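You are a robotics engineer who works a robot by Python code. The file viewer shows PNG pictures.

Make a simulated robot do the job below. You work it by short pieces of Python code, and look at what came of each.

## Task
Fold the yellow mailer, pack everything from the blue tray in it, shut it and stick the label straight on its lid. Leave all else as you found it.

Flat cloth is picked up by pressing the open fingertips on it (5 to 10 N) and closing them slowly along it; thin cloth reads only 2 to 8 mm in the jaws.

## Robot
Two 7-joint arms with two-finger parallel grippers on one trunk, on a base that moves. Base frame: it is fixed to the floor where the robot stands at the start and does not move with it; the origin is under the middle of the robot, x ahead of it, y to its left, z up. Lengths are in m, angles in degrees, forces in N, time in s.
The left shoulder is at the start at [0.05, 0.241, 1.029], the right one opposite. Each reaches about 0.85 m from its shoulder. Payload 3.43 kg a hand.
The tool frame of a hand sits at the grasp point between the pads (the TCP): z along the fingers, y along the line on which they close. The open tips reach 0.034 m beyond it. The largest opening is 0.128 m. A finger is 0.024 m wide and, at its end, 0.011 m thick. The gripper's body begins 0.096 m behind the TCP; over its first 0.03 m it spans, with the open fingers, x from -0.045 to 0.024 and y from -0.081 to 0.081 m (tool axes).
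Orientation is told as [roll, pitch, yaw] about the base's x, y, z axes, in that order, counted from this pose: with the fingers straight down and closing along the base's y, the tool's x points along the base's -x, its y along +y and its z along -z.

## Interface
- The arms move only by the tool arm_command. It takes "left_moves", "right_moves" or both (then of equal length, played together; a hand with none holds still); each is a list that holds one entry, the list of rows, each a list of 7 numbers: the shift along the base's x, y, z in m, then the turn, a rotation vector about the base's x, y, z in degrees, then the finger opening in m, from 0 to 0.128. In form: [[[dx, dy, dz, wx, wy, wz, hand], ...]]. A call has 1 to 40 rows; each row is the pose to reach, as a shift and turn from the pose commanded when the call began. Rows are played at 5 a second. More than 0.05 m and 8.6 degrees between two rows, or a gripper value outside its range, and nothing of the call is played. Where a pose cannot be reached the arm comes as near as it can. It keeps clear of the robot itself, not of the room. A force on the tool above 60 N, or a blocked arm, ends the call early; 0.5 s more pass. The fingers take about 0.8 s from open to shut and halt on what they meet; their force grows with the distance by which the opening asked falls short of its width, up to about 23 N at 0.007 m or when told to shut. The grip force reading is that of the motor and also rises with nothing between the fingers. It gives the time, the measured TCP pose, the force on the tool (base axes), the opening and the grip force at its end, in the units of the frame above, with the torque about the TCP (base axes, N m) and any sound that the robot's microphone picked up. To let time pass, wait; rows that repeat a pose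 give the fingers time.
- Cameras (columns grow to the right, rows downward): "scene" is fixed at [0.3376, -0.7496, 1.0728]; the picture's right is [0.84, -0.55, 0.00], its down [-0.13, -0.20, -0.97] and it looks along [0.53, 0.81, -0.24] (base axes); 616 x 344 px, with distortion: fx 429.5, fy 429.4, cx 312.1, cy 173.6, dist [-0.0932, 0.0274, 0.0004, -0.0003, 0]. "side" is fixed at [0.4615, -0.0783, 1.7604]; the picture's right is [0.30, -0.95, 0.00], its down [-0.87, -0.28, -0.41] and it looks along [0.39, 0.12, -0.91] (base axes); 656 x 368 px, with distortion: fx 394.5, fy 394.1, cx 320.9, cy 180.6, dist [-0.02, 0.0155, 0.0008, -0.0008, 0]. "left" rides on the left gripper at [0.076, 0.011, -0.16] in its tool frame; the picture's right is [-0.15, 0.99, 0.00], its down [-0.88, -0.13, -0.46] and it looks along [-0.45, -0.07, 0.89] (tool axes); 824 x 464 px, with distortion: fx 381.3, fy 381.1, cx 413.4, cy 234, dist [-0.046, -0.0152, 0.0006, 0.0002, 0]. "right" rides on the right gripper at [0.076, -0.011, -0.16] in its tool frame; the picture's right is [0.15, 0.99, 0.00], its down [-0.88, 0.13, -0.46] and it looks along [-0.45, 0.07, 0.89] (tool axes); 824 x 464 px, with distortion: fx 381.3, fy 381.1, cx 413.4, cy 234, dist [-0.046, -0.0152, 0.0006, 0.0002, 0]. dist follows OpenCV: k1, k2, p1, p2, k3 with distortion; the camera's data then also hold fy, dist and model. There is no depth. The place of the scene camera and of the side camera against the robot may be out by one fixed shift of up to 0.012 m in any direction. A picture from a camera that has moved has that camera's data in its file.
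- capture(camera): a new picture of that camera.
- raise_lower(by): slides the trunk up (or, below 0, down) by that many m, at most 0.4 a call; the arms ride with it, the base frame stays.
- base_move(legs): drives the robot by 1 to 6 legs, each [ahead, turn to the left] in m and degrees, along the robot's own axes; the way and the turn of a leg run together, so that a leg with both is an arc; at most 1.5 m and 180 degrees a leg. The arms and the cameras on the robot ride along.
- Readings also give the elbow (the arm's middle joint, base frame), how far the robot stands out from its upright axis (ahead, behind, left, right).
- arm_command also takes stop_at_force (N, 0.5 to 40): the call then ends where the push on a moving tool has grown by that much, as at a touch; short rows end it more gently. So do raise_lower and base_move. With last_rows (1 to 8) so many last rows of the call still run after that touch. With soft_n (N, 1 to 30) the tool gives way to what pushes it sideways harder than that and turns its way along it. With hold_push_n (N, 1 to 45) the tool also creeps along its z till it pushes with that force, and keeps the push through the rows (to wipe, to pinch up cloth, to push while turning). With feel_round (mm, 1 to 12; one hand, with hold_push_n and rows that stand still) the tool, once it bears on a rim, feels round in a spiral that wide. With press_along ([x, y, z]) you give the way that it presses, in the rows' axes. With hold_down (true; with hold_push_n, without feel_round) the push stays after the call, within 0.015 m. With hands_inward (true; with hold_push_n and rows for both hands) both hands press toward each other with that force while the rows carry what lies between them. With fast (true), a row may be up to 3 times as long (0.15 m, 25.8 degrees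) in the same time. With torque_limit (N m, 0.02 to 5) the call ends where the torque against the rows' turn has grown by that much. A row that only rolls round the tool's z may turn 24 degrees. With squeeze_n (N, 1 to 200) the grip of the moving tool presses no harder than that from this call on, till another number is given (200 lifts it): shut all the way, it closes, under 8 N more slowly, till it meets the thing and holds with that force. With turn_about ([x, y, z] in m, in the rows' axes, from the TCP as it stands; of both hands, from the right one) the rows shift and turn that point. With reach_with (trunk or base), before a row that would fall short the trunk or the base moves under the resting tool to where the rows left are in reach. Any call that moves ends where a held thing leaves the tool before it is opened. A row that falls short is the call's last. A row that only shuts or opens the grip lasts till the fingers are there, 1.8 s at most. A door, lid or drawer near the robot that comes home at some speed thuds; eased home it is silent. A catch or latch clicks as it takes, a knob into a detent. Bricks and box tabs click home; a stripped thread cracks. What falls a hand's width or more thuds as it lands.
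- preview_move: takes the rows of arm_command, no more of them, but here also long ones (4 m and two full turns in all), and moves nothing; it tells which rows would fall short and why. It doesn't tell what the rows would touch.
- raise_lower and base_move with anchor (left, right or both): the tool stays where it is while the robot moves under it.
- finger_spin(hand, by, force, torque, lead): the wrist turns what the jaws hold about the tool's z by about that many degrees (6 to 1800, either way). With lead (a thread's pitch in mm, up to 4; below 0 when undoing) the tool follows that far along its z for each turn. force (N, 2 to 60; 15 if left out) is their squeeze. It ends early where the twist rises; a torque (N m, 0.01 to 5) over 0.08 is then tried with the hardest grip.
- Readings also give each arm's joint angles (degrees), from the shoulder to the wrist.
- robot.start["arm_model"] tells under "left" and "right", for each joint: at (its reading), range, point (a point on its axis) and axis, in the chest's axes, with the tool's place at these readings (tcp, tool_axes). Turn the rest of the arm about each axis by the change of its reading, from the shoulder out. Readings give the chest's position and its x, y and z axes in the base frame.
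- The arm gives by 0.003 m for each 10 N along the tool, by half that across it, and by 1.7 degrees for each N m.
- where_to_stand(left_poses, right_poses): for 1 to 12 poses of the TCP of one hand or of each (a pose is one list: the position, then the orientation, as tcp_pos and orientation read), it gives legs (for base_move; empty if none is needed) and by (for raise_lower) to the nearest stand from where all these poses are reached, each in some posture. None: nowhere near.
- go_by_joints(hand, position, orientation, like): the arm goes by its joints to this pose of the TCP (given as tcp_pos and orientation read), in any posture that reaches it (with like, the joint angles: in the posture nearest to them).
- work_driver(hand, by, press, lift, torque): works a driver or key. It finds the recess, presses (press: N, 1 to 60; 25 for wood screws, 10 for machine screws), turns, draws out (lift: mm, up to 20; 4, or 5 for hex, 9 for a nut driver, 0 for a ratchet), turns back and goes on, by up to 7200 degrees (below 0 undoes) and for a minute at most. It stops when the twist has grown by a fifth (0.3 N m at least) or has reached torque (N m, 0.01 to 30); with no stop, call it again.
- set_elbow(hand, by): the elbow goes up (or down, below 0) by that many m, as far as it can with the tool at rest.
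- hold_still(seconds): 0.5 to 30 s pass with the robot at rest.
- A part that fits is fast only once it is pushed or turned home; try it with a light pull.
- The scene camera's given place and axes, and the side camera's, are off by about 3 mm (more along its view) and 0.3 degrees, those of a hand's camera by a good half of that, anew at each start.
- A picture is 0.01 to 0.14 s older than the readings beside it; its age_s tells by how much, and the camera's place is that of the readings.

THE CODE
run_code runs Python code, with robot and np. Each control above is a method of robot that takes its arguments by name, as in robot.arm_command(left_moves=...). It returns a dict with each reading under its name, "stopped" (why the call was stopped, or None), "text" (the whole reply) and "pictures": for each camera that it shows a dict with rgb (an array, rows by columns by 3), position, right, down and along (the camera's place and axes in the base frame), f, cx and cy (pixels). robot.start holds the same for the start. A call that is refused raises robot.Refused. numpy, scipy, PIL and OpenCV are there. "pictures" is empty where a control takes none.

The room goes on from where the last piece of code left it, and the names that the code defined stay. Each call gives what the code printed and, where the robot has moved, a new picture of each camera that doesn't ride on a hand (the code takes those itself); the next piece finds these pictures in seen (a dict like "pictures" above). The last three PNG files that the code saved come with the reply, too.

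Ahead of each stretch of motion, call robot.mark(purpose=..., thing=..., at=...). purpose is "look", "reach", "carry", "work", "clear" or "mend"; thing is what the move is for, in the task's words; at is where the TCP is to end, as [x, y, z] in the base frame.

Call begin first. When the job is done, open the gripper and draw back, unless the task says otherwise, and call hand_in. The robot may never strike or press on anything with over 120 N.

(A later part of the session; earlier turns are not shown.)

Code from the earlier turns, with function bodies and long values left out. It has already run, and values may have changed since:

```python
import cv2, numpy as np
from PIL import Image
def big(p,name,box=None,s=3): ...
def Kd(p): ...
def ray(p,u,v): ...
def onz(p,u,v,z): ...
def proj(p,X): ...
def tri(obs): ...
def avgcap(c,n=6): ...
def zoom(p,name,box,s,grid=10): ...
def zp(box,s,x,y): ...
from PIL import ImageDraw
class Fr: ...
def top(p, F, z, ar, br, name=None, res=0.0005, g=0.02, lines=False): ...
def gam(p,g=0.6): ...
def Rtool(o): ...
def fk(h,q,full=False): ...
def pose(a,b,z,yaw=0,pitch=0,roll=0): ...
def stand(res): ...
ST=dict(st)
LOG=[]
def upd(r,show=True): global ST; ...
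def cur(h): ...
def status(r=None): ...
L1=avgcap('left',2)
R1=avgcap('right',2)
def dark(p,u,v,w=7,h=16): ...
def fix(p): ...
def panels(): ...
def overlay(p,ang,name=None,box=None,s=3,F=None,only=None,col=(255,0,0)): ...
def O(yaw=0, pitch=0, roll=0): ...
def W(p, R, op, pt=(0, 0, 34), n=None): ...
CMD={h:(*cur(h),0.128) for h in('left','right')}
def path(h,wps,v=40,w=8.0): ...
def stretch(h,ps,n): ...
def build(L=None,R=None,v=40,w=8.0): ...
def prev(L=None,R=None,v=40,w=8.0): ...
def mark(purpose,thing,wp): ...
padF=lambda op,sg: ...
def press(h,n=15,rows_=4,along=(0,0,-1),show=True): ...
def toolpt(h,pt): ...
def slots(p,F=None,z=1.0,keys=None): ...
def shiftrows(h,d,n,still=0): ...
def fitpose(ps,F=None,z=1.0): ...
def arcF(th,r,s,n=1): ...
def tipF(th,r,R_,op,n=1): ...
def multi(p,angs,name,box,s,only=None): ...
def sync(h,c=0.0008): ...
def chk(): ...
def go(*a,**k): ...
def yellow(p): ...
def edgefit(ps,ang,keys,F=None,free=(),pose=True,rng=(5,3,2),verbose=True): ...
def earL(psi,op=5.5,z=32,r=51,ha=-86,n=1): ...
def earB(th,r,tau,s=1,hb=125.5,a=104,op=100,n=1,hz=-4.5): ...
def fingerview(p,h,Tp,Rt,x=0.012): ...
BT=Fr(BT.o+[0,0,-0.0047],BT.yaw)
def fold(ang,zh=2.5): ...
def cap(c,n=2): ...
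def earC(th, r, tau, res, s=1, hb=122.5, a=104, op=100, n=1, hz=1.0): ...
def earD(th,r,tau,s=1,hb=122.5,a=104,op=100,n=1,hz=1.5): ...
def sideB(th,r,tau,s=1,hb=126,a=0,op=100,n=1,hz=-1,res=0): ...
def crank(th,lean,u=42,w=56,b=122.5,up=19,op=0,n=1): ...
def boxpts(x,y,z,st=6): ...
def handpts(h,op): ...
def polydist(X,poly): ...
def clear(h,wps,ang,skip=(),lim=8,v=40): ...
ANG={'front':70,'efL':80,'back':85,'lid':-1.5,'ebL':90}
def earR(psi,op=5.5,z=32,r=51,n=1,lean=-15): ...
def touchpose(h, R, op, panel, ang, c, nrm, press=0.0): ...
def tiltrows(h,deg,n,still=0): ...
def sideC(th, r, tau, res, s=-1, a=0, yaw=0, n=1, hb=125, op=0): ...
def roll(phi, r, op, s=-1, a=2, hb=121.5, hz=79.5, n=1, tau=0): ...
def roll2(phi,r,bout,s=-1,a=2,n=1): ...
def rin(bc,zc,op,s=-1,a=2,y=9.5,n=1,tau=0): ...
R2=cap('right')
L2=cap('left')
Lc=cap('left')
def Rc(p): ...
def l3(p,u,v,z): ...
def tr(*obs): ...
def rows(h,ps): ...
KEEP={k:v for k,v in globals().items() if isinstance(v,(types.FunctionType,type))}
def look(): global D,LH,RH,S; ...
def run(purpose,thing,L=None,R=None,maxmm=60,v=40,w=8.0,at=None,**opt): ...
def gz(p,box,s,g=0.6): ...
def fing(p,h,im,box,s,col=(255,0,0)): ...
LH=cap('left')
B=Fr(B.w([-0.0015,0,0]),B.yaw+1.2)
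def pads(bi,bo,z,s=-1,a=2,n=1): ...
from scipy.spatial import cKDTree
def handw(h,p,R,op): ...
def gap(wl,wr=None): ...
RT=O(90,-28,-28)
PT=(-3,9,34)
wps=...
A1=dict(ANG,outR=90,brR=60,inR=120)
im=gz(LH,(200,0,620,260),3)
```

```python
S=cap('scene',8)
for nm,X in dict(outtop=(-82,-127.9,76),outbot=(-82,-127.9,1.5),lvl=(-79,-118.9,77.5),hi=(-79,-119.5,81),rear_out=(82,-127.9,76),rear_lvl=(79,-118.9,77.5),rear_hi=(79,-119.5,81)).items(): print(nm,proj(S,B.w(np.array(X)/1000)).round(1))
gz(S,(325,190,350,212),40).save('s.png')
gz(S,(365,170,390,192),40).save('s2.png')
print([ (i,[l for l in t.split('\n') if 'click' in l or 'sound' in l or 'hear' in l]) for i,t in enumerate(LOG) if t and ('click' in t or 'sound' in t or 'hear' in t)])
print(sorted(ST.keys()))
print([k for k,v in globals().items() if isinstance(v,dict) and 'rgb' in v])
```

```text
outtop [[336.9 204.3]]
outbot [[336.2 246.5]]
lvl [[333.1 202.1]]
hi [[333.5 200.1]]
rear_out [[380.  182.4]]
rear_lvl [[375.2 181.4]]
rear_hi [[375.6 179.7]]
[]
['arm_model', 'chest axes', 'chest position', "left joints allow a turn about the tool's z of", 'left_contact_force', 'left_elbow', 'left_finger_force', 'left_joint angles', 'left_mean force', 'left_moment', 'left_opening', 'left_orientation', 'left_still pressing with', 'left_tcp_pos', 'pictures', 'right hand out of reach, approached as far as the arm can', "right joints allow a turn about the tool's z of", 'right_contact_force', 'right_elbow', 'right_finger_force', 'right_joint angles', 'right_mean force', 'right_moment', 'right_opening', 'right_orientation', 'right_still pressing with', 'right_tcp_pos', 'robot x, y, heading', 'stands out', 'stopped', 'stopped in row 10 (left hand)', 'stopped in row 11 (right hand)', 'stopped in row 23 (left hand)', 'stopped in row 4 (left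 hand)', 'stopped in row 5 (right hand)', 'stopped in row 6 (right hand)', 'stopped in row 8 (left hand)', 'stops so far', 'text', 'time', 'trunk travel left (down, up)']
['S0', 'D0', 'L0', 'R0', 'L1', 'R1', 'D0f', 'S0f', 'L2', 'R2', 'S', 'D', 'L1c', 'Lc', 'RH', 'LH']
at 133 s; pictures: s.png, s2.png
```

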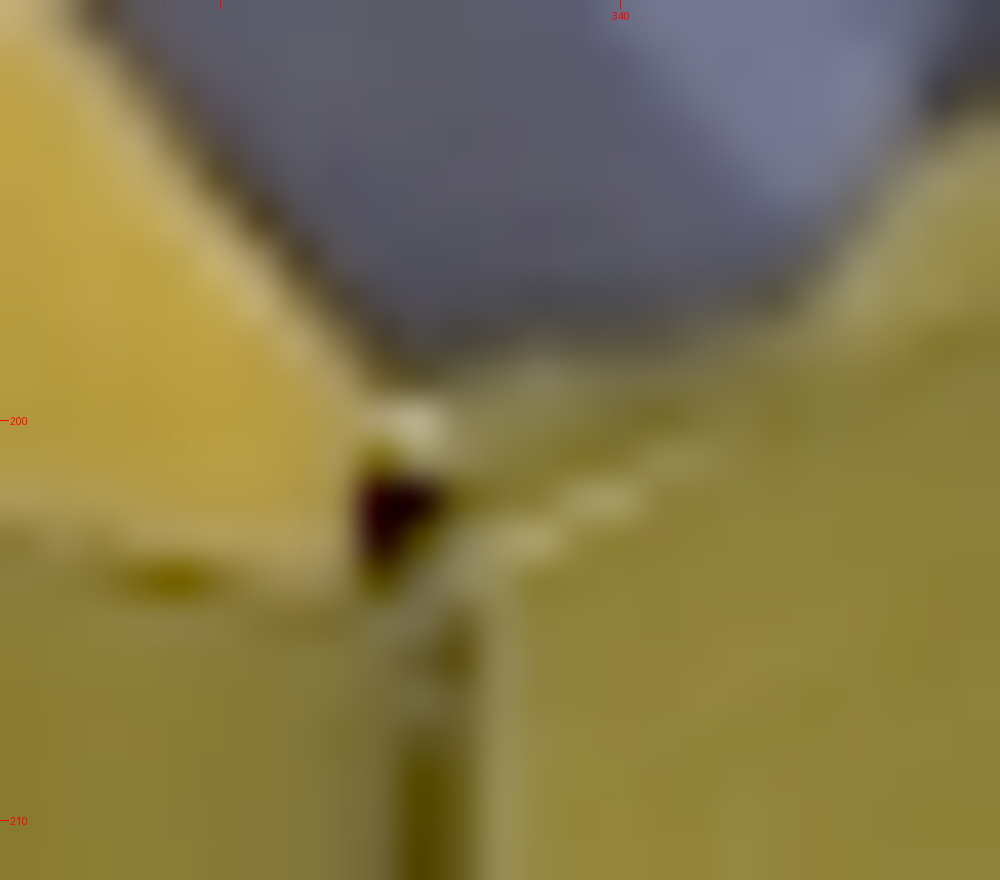

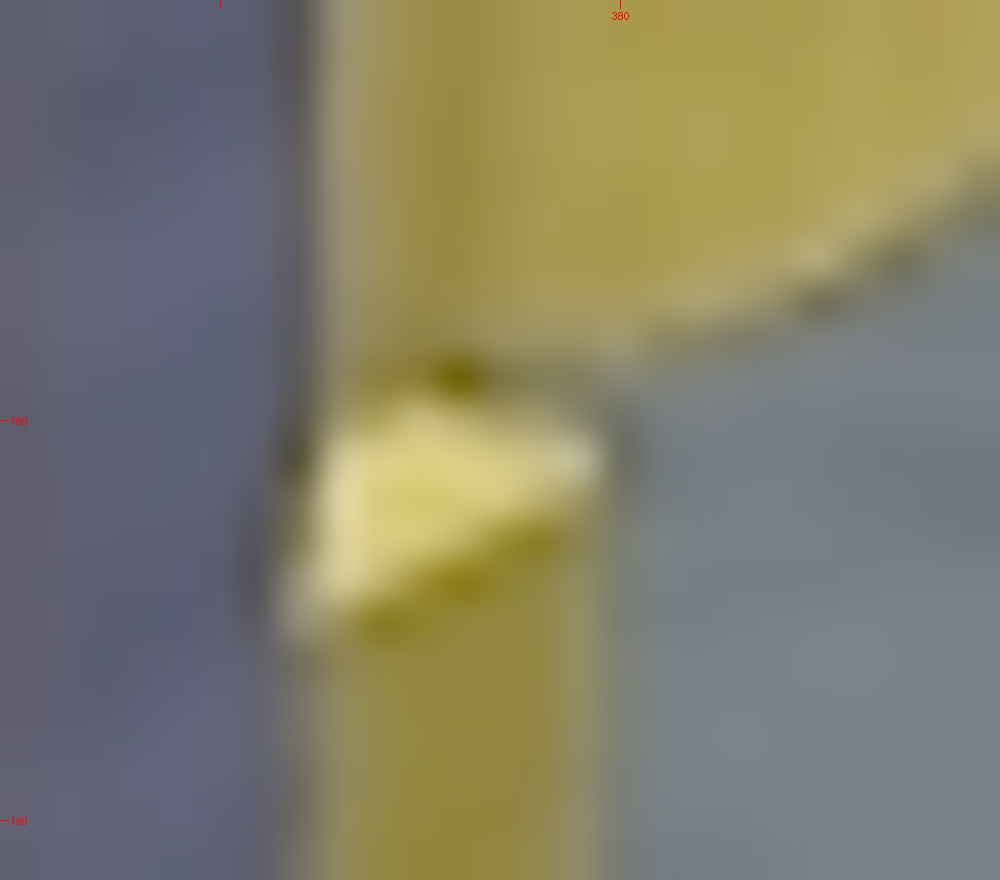

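```python
def rect(p,a0,a1,b0,b1,z=3,s=6,F=None,g=0.7,step=10):
    F=F or B
    aa=np.arange(a1,a0,-1/s); bb=np.arange(b1,b0,-1/s); A,Bb=np.meshgrid(aa,bb,indexing='ij')
    uv=proj(p,F.w(np.stack([A,Bb,np.full_like(A,z)],-1).reshape(-1,3)/1000)).reshape(*A.shape,2).astype(np.float32)
    im=cv2.remap(p['rgb'],uv[...,0],uv[...,1],cv2.INTER_CUBIC); im=Image.fromarray((255*(im/255.)**g).astype(np.uint8)); d=ImageDraw.Draw(im)
    for b in range(int(np.ceil(b0/step))*step,int(b1)+1,step): x=(b1-b)*s; d.line([(x,0),(x,10)],fill=(255,0,0)); d.text((x-8,12),str(b),fill=(255,0,0))
    for a in range(int(np.ceil(a0/step))*step,int(a1)+1,step): y=(a1-a)*s; d.line([(0,y),(10,y)],fill=(255,0,0)); d.text((12,y-5),str(a),fill=(255,0,0))
    return im
KEEP['rect']=rect
rect(Lc,-90,90,100,300,s=6).save('a.png')
for n in ['L0','R0','L1','R1','L2','R2','L1c']:
    p_=globals()[n]; print(n,(BT.l(np.array(p_['position']))*1000).round(0),(np.array(p_['along'])@BT.R).round(2))
Image.fromarray(np.vstack([np.hstack([L1['rgb'],R1['rgb']]),np.hstack([L2['rgb'],R2['rgb']])])).save('b.png')
```

```text
L0 [-330.  386.  400.] [ 0.4  -0.22 -0.89]
R0 [-497.   -3.  317.] [ 0.45 -0.1  -0.89]
L1 [-146.  204.  499.] [ 0.45 -0.07 -0.89]
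R1 [-164. -219.  416.] [ 0.45  0.07 -0.89]
L2 [-159.  126.  137.] [ 0.84 -0.04 -0.53]
R2 [ -79. -135.  303.] [ 0.44  0.08 -0.89]
L1c [-148.  206.  499.] [ 0.45 -0.07 -0.89]
at 133 s; pictures: a.png, b.png
```

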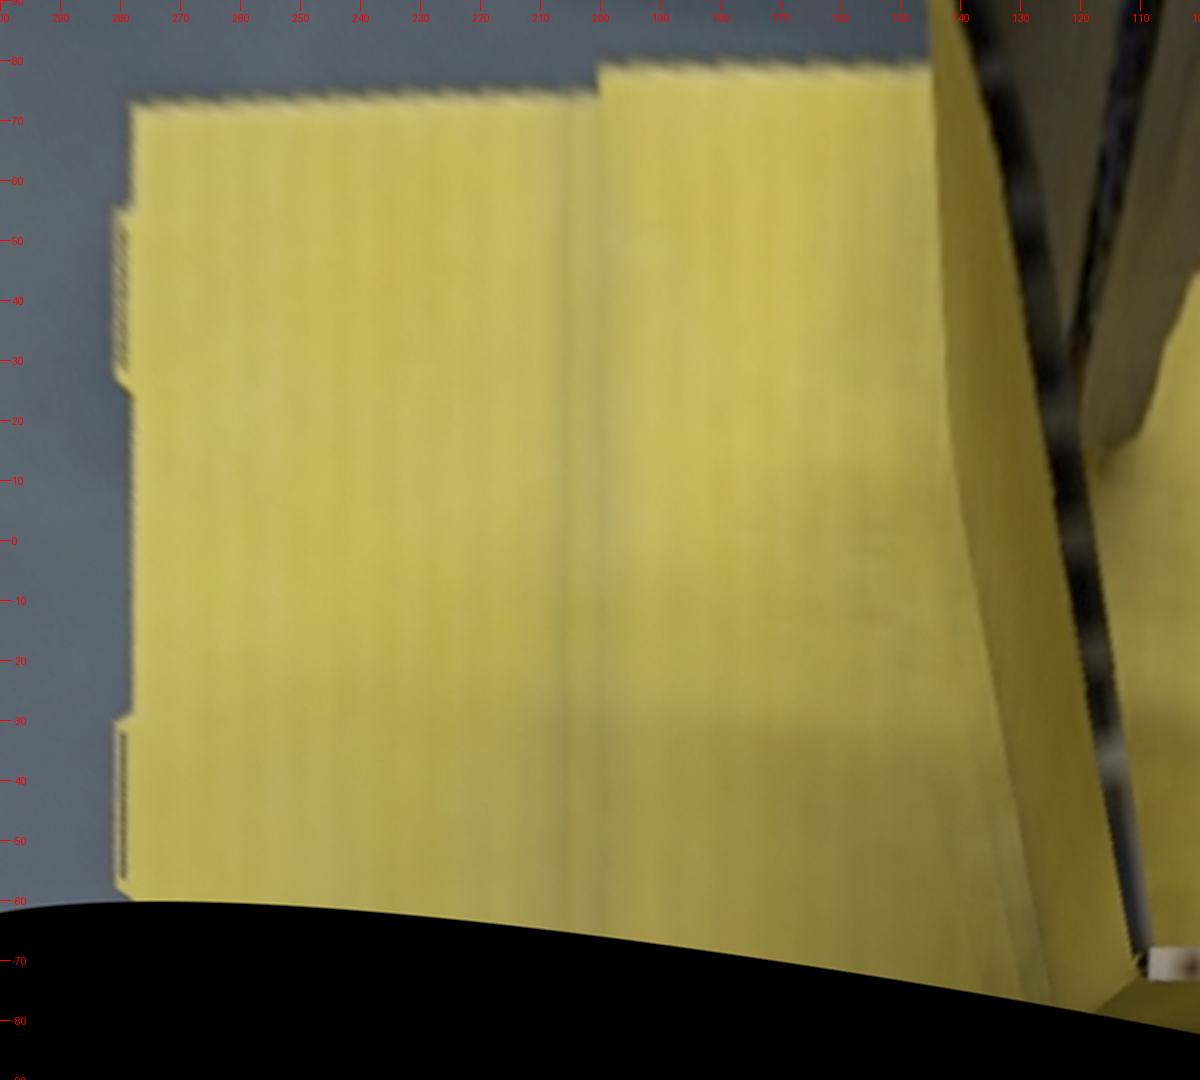

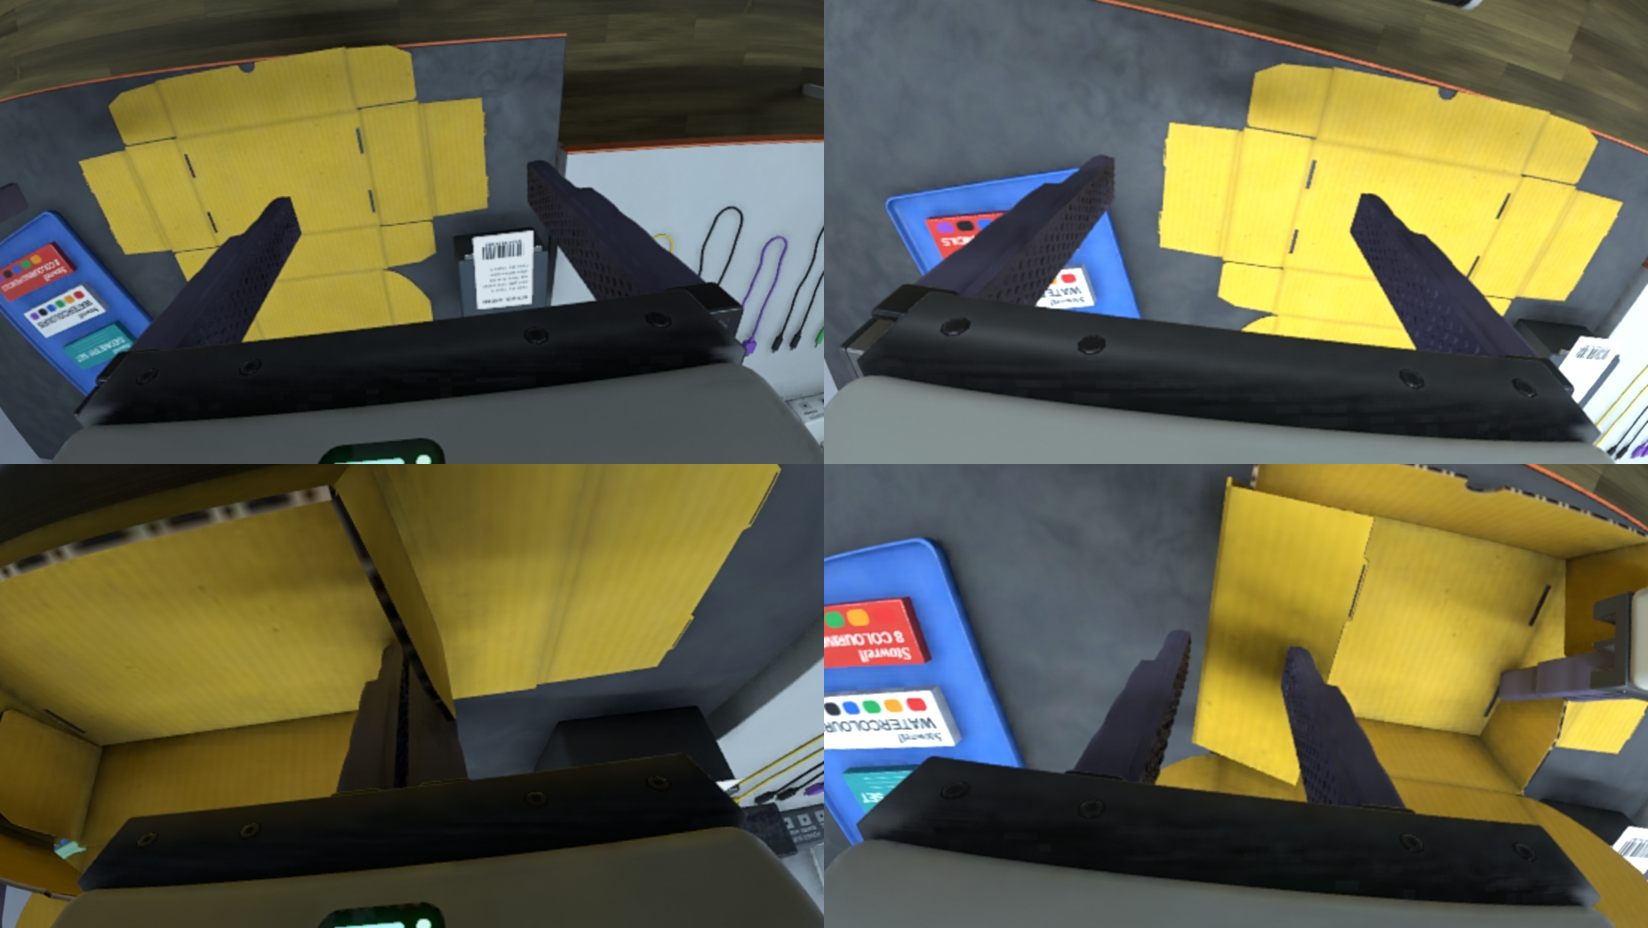

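```python
c_=robot.capture(camera='left'); print({k:v for k,v in c_.items() if k not in('pictures',)})
_capt=robot.capture
def avgcap(c,n=2):
    ps=[]
    for i in range(n):
        rr=_capt(camera=c); ps.append(rr['pictures'][c])
        for l in rr['text'].split('\n'):
            if any(w in l.lower() for w in('click','sound','heard','thud','crack')): print('  SOUND:',l)
    p=dict(ps[-1]); p['rgb']=np.mean([q['rgb'] for q in ps],0).round().astype(np.uint8); return p
KEEP['avgcap']=avgcap
```

```text
{'stopped': None, 'text': 'taken', 'taken': ''}
at 133 s; pictures: none, as the robot has not moved
```

```python
sync('right',0.0005); sync('left',0.0005)
pr=B.l(cur('right')[0])*1000
wl=[W((-58,-105,105),RT,0,pt=PT,n=2),W((-58,-70,125),RT,0,pt=PT,n=2)]
wr=[W((5.8,-123.3,13),O(0),0,n=2),W((5.8,-121,15),O(0),16,n=1),W((5.8,-119,16),O(0),21,n=1)]
r=run('clear','yellow mailer',L=wl,R=wr,maxmm=90,at='left')
look()
gz(cap('left',4),(300,80,520,230),5.5).save('l.png')
gz(cap('scene',4),(300,150,390,255),10).save('s.png')
```

```text
4 rows
t 135.5 stopped: None
  > left joints allow a turn about the tool's z of: [280.0, -190.0]
  > right joints allow a turn about the tool's z of: [300.0, -50.0]
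  > stops so far: 1, the hardest at 68 N
  left tcp [-66.8 -52.3 158.1] tip [-51.1 -66.1 131.3] rpy [-27.3  27.4  90.5] F [-0.3 -0.2 -0.2] M [-0.01  0.   -0.03] op 0.0 18.3 q [96.3, 16.4, -95.3, 124.7, -124.0, 72.1, 35.3]
  right tcp [   5.2 -120.7   48. ] tip [   5.1 -120.7   14. ] rpy [-0.   0.1 -0.3] F [ 0.  -0.2  0.2] M [-0.01  0.02  0.  ] op 0.0215 1.5 q [75.0, 33.2, -81.3, 96.9, -102.3, 91.9, -119.4]
  resync left [-0.8  4.2  1.5] 0.89
  resync right [-0.6 -1.7 -2. ] 0.29
at 136 s; pictures: scene, side, h.png, l.png, s.png
```

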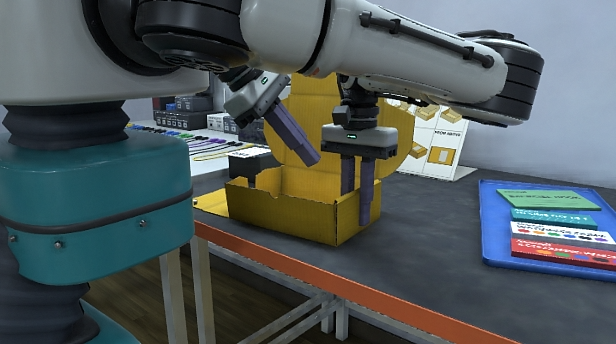

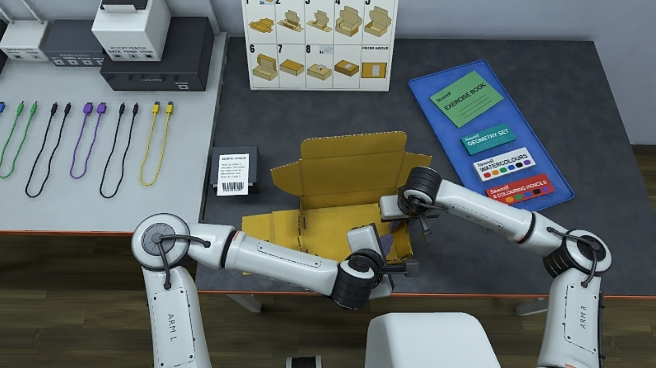

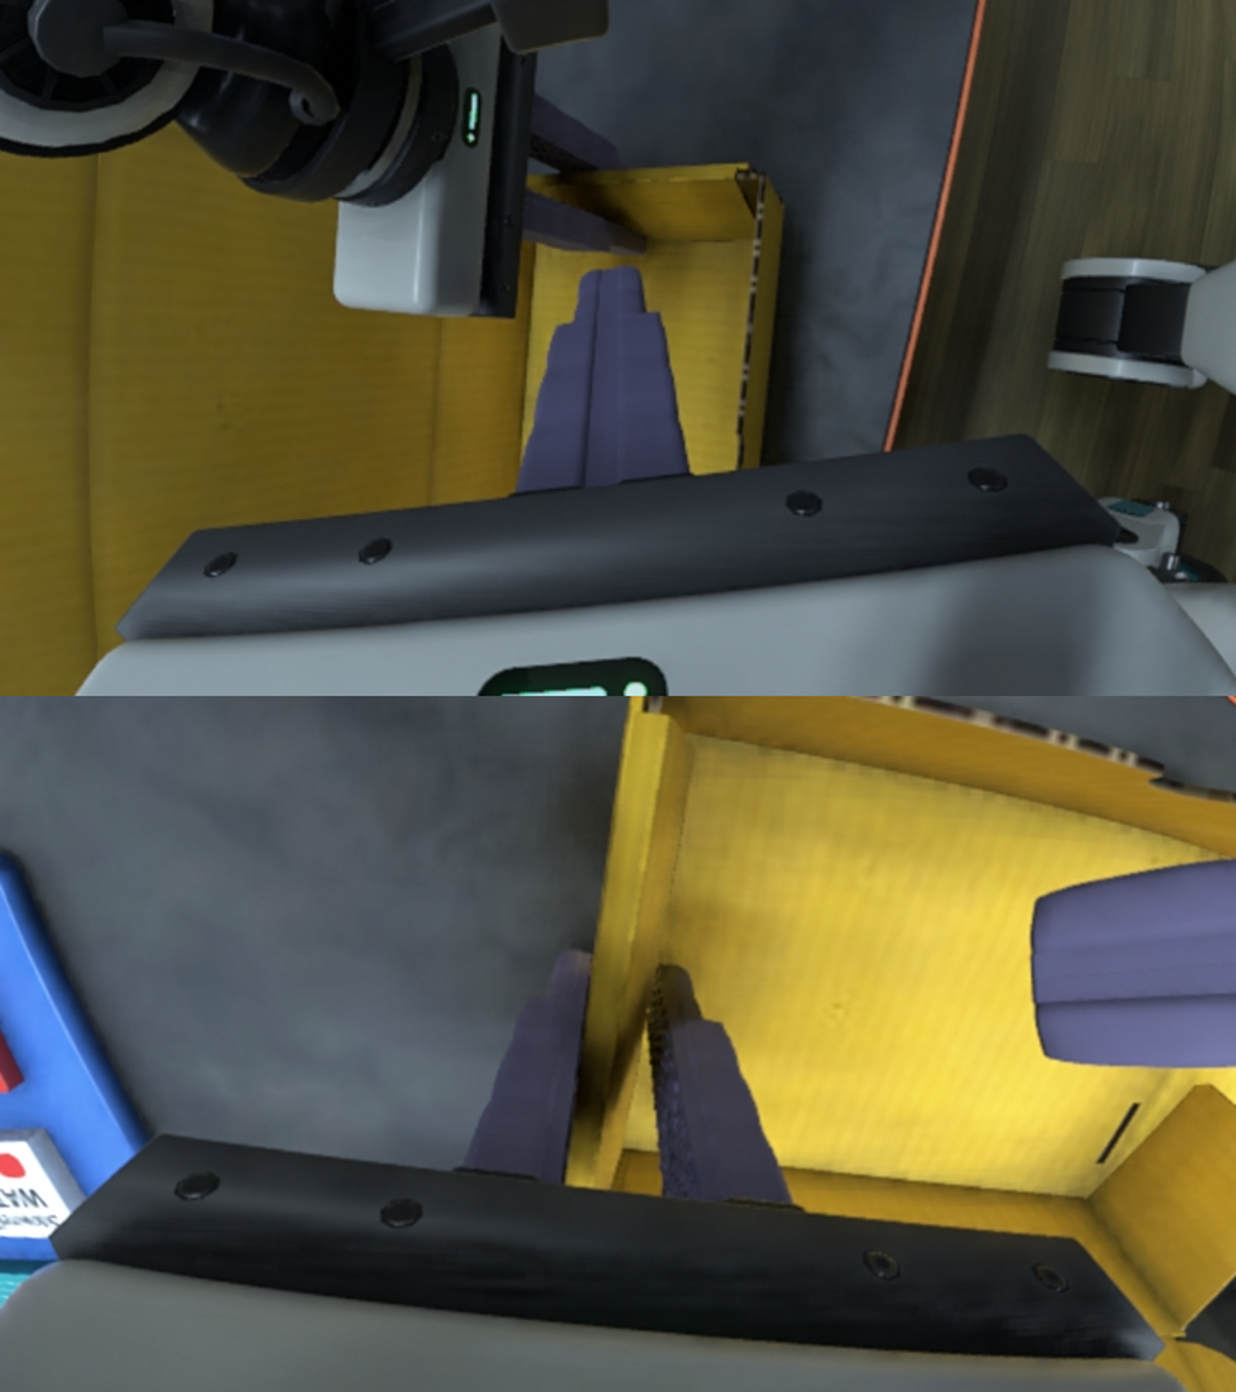

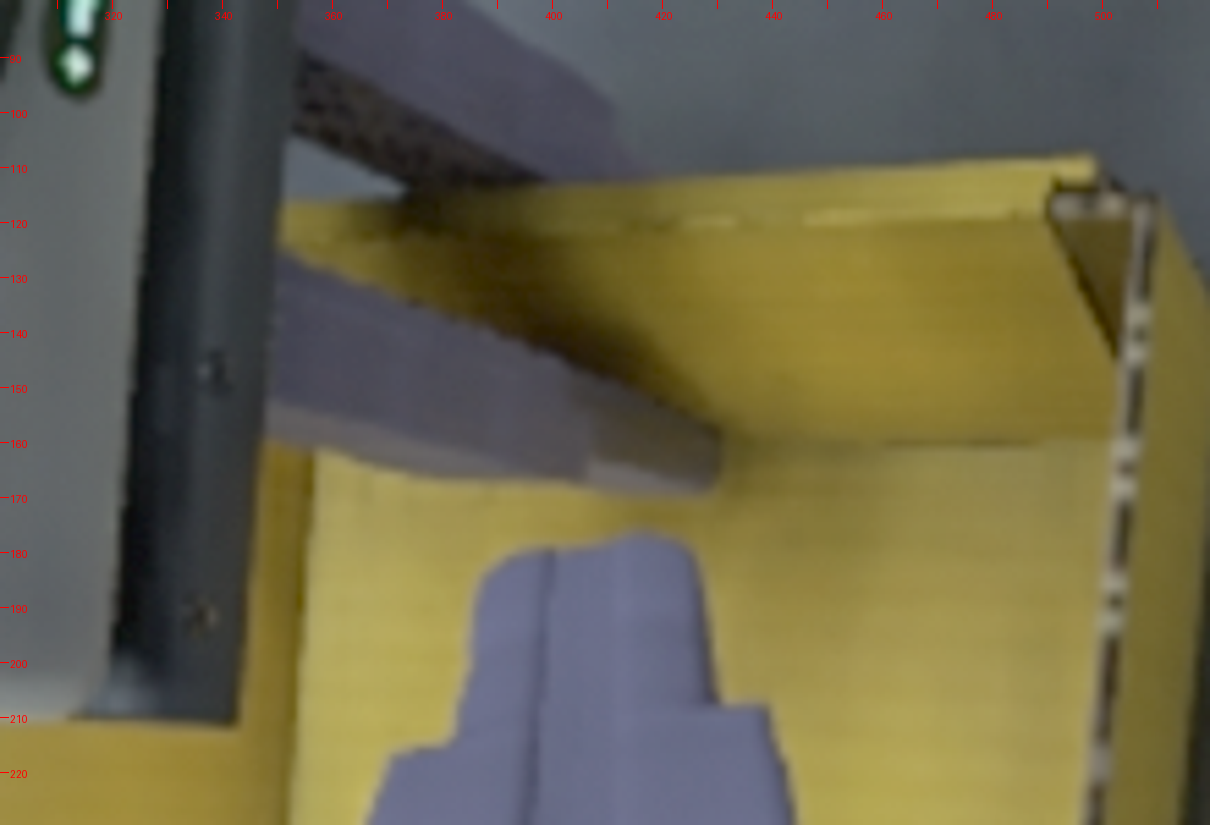

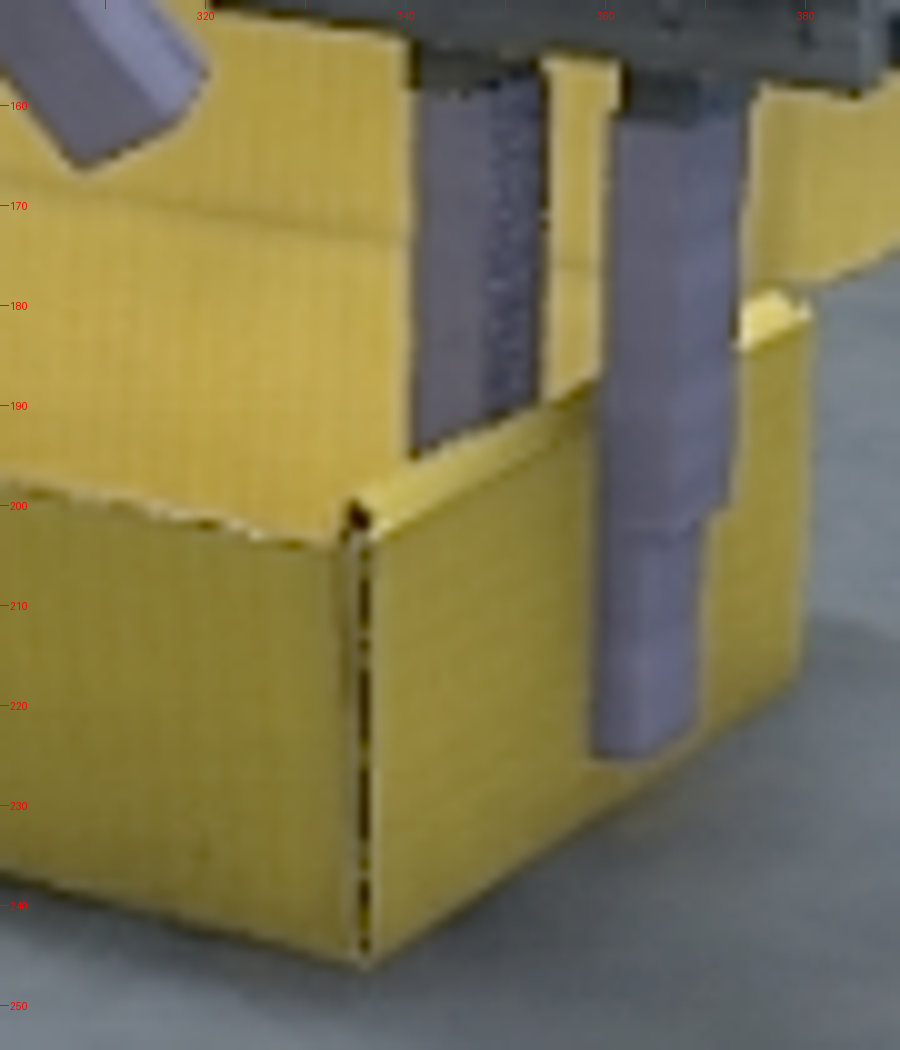

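```python
wl=[W((-58,-108,100),RT,0,pt=PT,n=2),W((-58,-120,81),RT,0,pt=PT,n=2)]
wr=[W((5.5,-121.1,14),O(0),13.2,n=4)]
r=run('mend','yellow mailer',L=wl,R=wr,maxmm=90,at='left')
PA=[float(x) for x in B.R@np.array([0.05,-0.05,-1])/np.linalg.norm([0.05,0.05,1])]
r=upd(robot.arm_command(left_moves=[[[0,0,0,0,0,0,0.0]]*3],hold_push_n=22,press_along=PA,hold_down=True)); sync('left',0.0005)
print(toolpt('left',PT))
gz(cap('left',4),(410,170,520,230),11).save('l0.png')
wr=[W((5.5,-122,14),O(0),9,n=1),W((5.5,-123,14),O(0),4,n=1),W((5.5,-123.3,13.5),O(0),0,n=2)]
r=run('mend','yellow mailer',R=wr,maxmm=10,squeeze_n=200)
print(toolpt('left',PT))
gz(cap('left',4),(410,170,520,230),11).save('l.png')
gz(cap('scene',4),(300,150,390,255),10).save('s.png')
```

```text
4 rows
t 137.2 stopped: None
  > left joints allow a turn about the tool's z of: [150.0, -180.0]
  > right joints allow a turn about the tool's z of: [300.0, -50.0]
  > stops so far: 1, the hardest at 68 N
  left tcp [ -67.3 -106.3  110.4] tip [ -51.3 -120.2   83.8] rpy [-28.1  27.7  89.9] F [0.2 0.5 2. ] M [ 0.02 -0.01 -0.01] op 0.0 18.6 q [91.5, 5.5, -100.1, 115.1, -131.5, 70.6, 39.0]
  right tcp [   4.  -120.7   49.8] tip [   4.  -120.7   15.8] rpy [0.  0.  0.3] F [ 0.6 -0.8 -0.1] M [-0.06  0.    0.01] op 0.0143 2.1 q [75.5, 33.3, -81.0, 97.5, -101.9, 92.4, -119.6]
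t 138.6 stopped: None
  > left joints allow a turn about the tool's z of: [140.0, -170.0]
  > stops so far: 1, the hardest at 68 N
  left tcp [ -66.2 -108.1  108.2] tip [ -49.9 -122.4   82. ] rpy [-28.9  28.4  89.6] F [-1.7  2.2 18.1] M [-0.19 -0.08  0.02] op 0.0 18.2 q [90.8, 5.6, -100.6, 115.2, -133.5, 70.3, 39.6]
  right tcp [   4.  -119.4   49.6] tip [   3.9 -119.4   15.6] rpy [0.1 0.2 0.2] F [ 0.2  1.3 -0.9] M [ 0.04 -0.01  0.01] op 0.0168 0.7 q [75.6, 33.3, -80.9, 97.2, -101.6, 92.5, -119.7]
[ -57.8 -121.8   76.8]
4 rows
t 139.7 stopped: None
  > right joints allow a turn about the tool's z of: [300.0, -50.0]
  > stops so far: 1, the hardest at 68 N
  left tcp [ -66.2 -106.4  108.3] tip [ -49.8 -120.6   82.1] rpy [-28.9  28.3  89.6] F [-2.1  5.8 20.4] M [-0.13 -0.08  0.  ] op 0.0 18.0 q [90.7, 5.6, -100.6, 115.2, -133.5, 70.3, 39.6]
  right tcp [   4.3 -122.7   49.9] tip [   4.3 -122.7   15.9] rpy [0.1 0.1 0.5] F [ 1.3 -0.5  2.6] M [0.18 0.13 0.11] op 0.0088 16.1 q [75.5, 33.7, -80.9, 97.2, -101.5, 92.4, -120.3]
[ -57.7 -120.    76.8]
at 140 s; pictures: scene, side, l0.png, l.png, s.png
```

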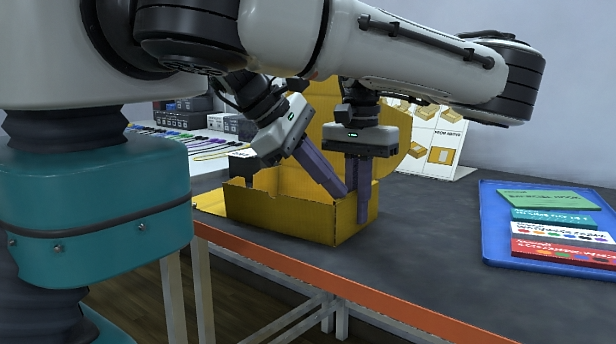

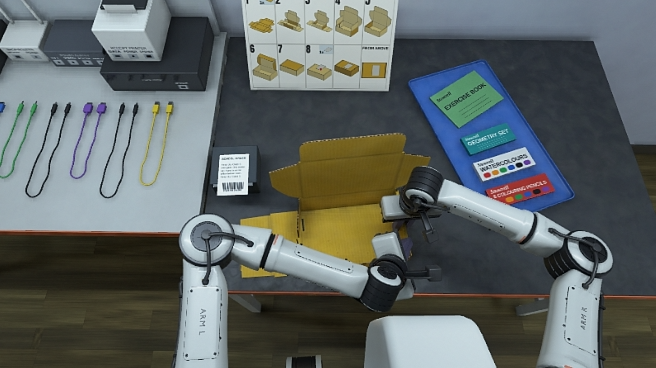

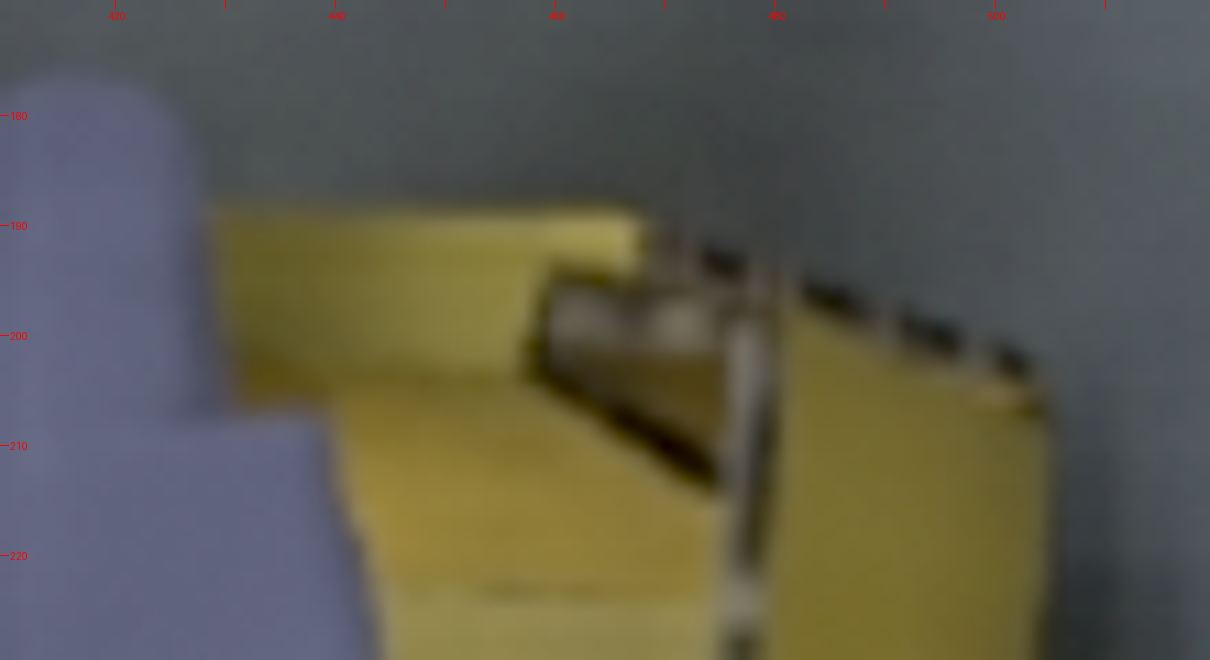

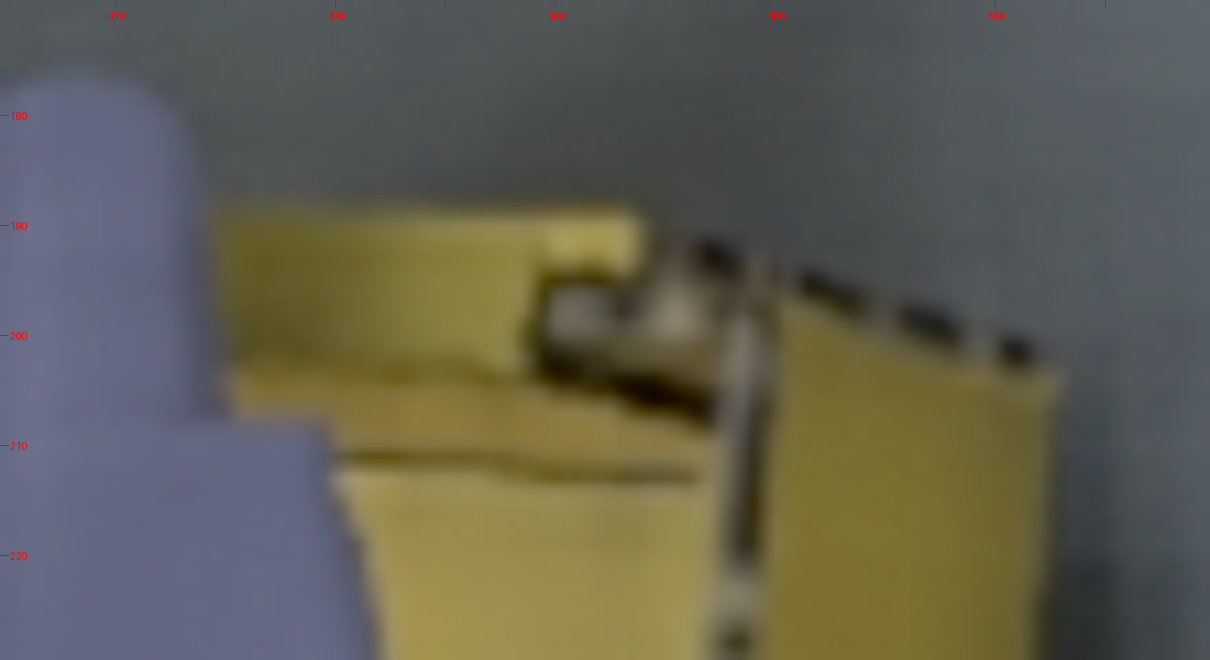

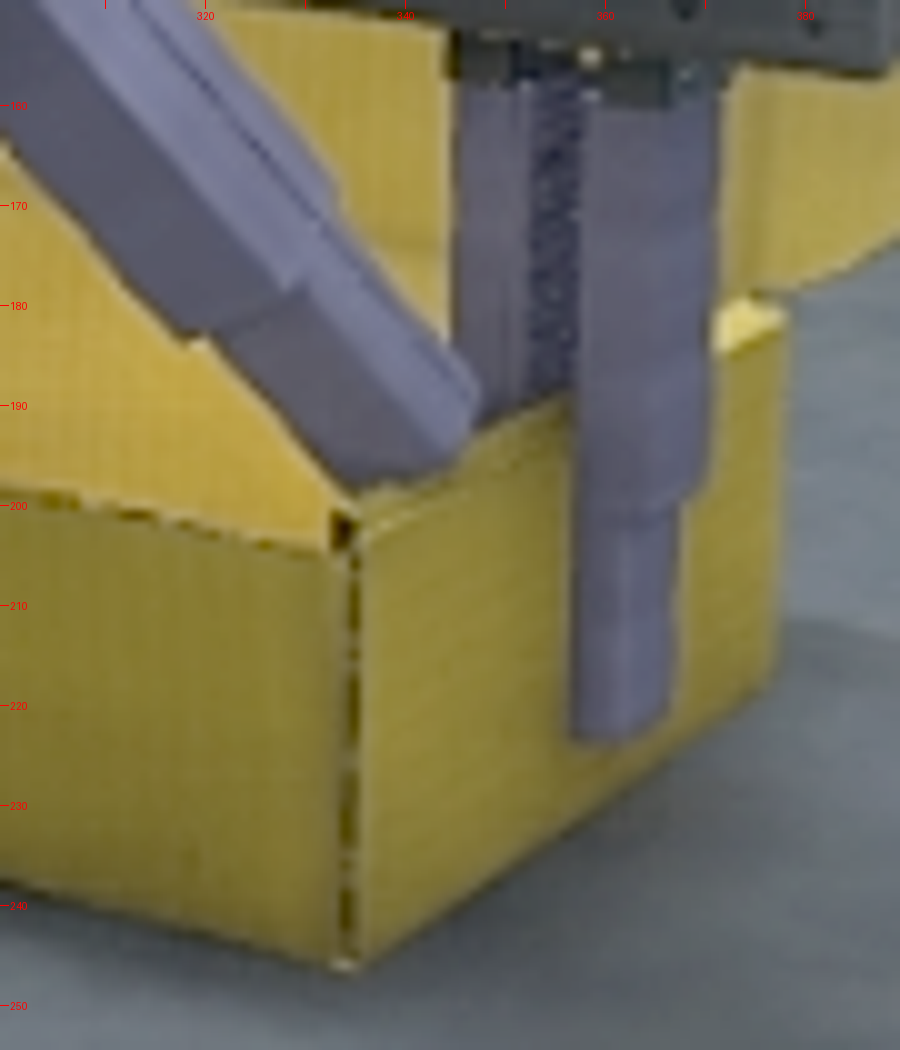

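```python
mark('work','yellow mailer',cur('left')[0]-[0,0,0.002])
r=upd(robot.arm_command(left_moves=[[[0,0,0,0,0,0,0.0]]*6],hold_push_n=42,press_along=PA,hold_down=True)); sync('left',0.0005)
print(toolpt('left',PT))
gz(cap('left',4),(410,170,520,230),11).save('l.png')
gz(cap('scene',4),(300,150,390,255),10).save('s.png')
```

```text
t 141.2 stopped: None
  > left joints allow a turn about the tool's z of: [140.0, -170.0]
  > stops so far: 1, the hardest at 68 N
  left tcp [ -66.8 -107.7  106.1] tip [ -50.2 -122.5   80.4] rpy [-29.7  29.5  89.1] F [-4.5  8.7 39.6] M [-0.3  -0.21  0.03] op 0.0 18.1 q [89.7, 6.0, -101.1, 115.7, -136.1, 69.9, 40.6]
  right tcp [   4.5 -122.8   51.5] tip [   4.4 -122.5   17.5] rpy [0.5 0.2 0.5] F [ 3.3 -2.   3.1] M [0.39 0.11 0.16] op 0.0086 16.8 q [75.3, 34.0, -80.7, 97.1, -101.4, 92.1, -120.8]
[ -58.  -121.9   75. ]
at 141 s; pictures: scene, side, l.png, s.png
```

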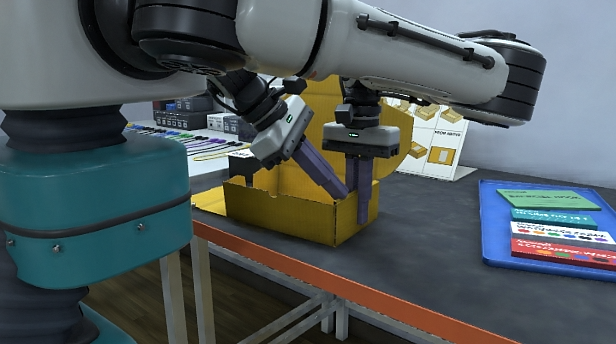

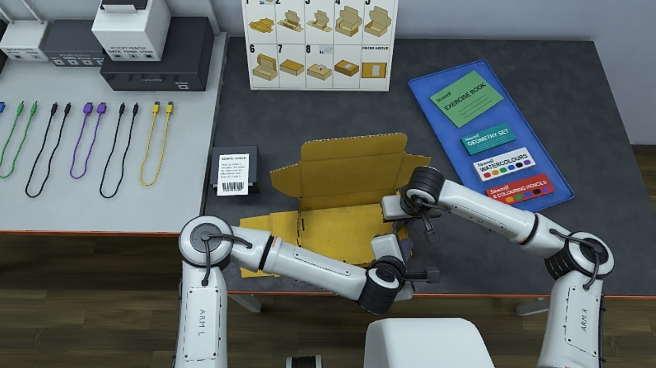

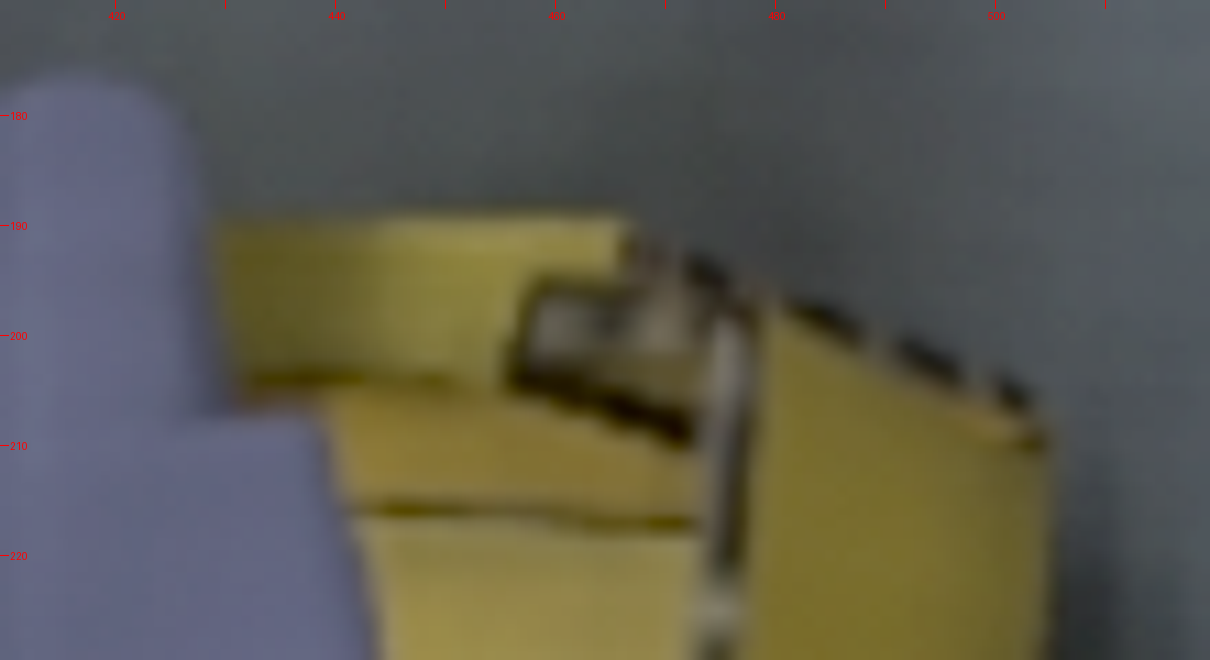

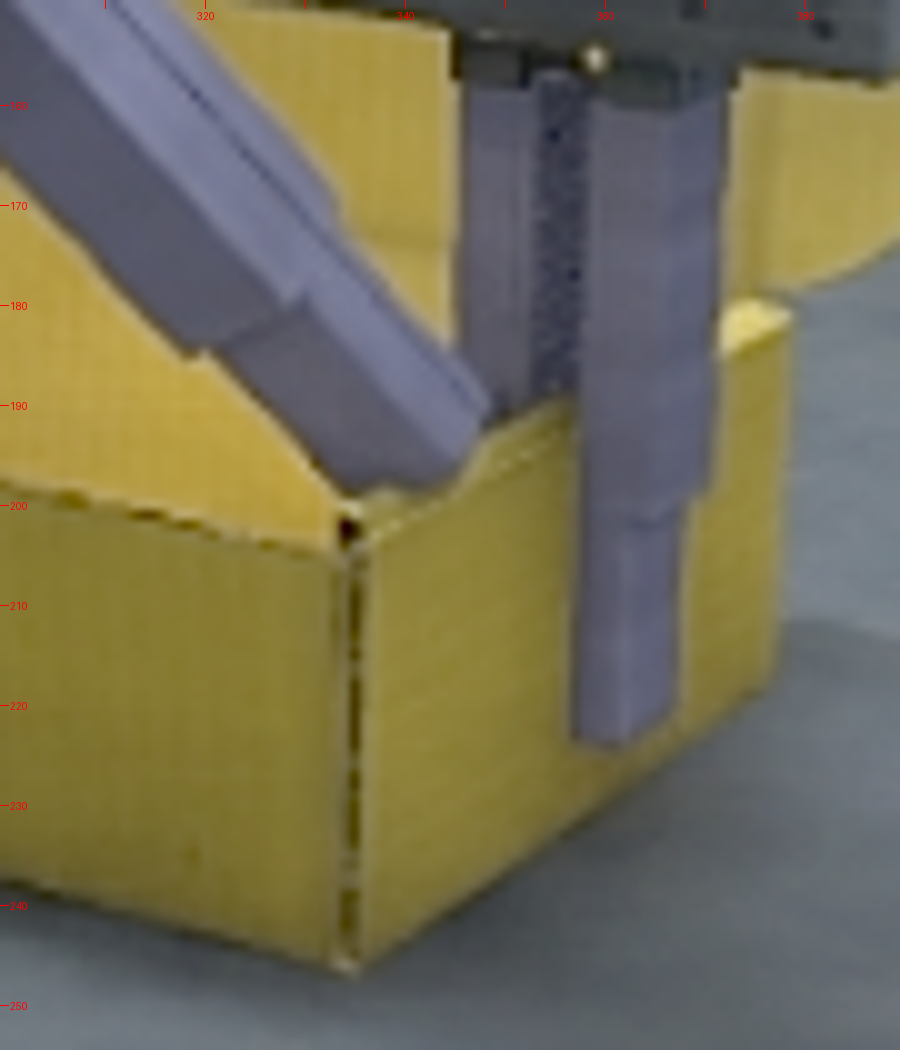

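```python
sync('right',0.0005)
pr=B.l(CMD['right'][0])*1000; print(pr)
wr=[W((pr[0],pr[1]+2.2,pr[2]-34),B.R.T@CMD['right'][1],14,n=1),W((pr[0],pr[1]+2.5,pr[2]-34),B.R.T@CMD['right'][1],14,n=2)]
r=run('mend','yellow mailer',R=wr,maxmm=10)
print(toolpt('left',PT))
gz(cap('left',4),(410,170,520,230),11).save('l.png')
gz(cap('scene',4),(300,150,390,255),10).save('s.png')
gz(cap('right',2),(350,0,550,340),3).save('r.png')
```

```text
[   2.88659678 -121.77224308   49.95      ]
3 rows
t 142.4 stopped: None
  > right joints allow a turn about the tool's z of: [300.0, -50.0]
  > stops so far: 1, the hardest at 68 N
  left tcp [ -66.4 -108.8  105.2] tip [ -49.9 -123.7   79.5] rpy [-29.6  29.7  89.1] F [-4.5  6.9 40.8] M [-0.4  -0.16 -0.04] op 0.0 18.2 q [89.6, 6.0, -101.1, 115.5, -136.3, 69.6, 40.5]
  right tcp [   2.2 -121.1   49. ] tip [   2.1 -120.8   15. ] rpy [0.5 0.2 0.3] F [-0.8 -1.   0.4] M [ 0.36 -0.15  0.  ] op 0.016 6.0 q [75.1, 34.0, -80.8, 97.4, -101.6, 91.7, -120.2]
[ -57.7 -123.2   74.2]
at 142 s; pictures: scene, side, l.png, s.png, r.png
```

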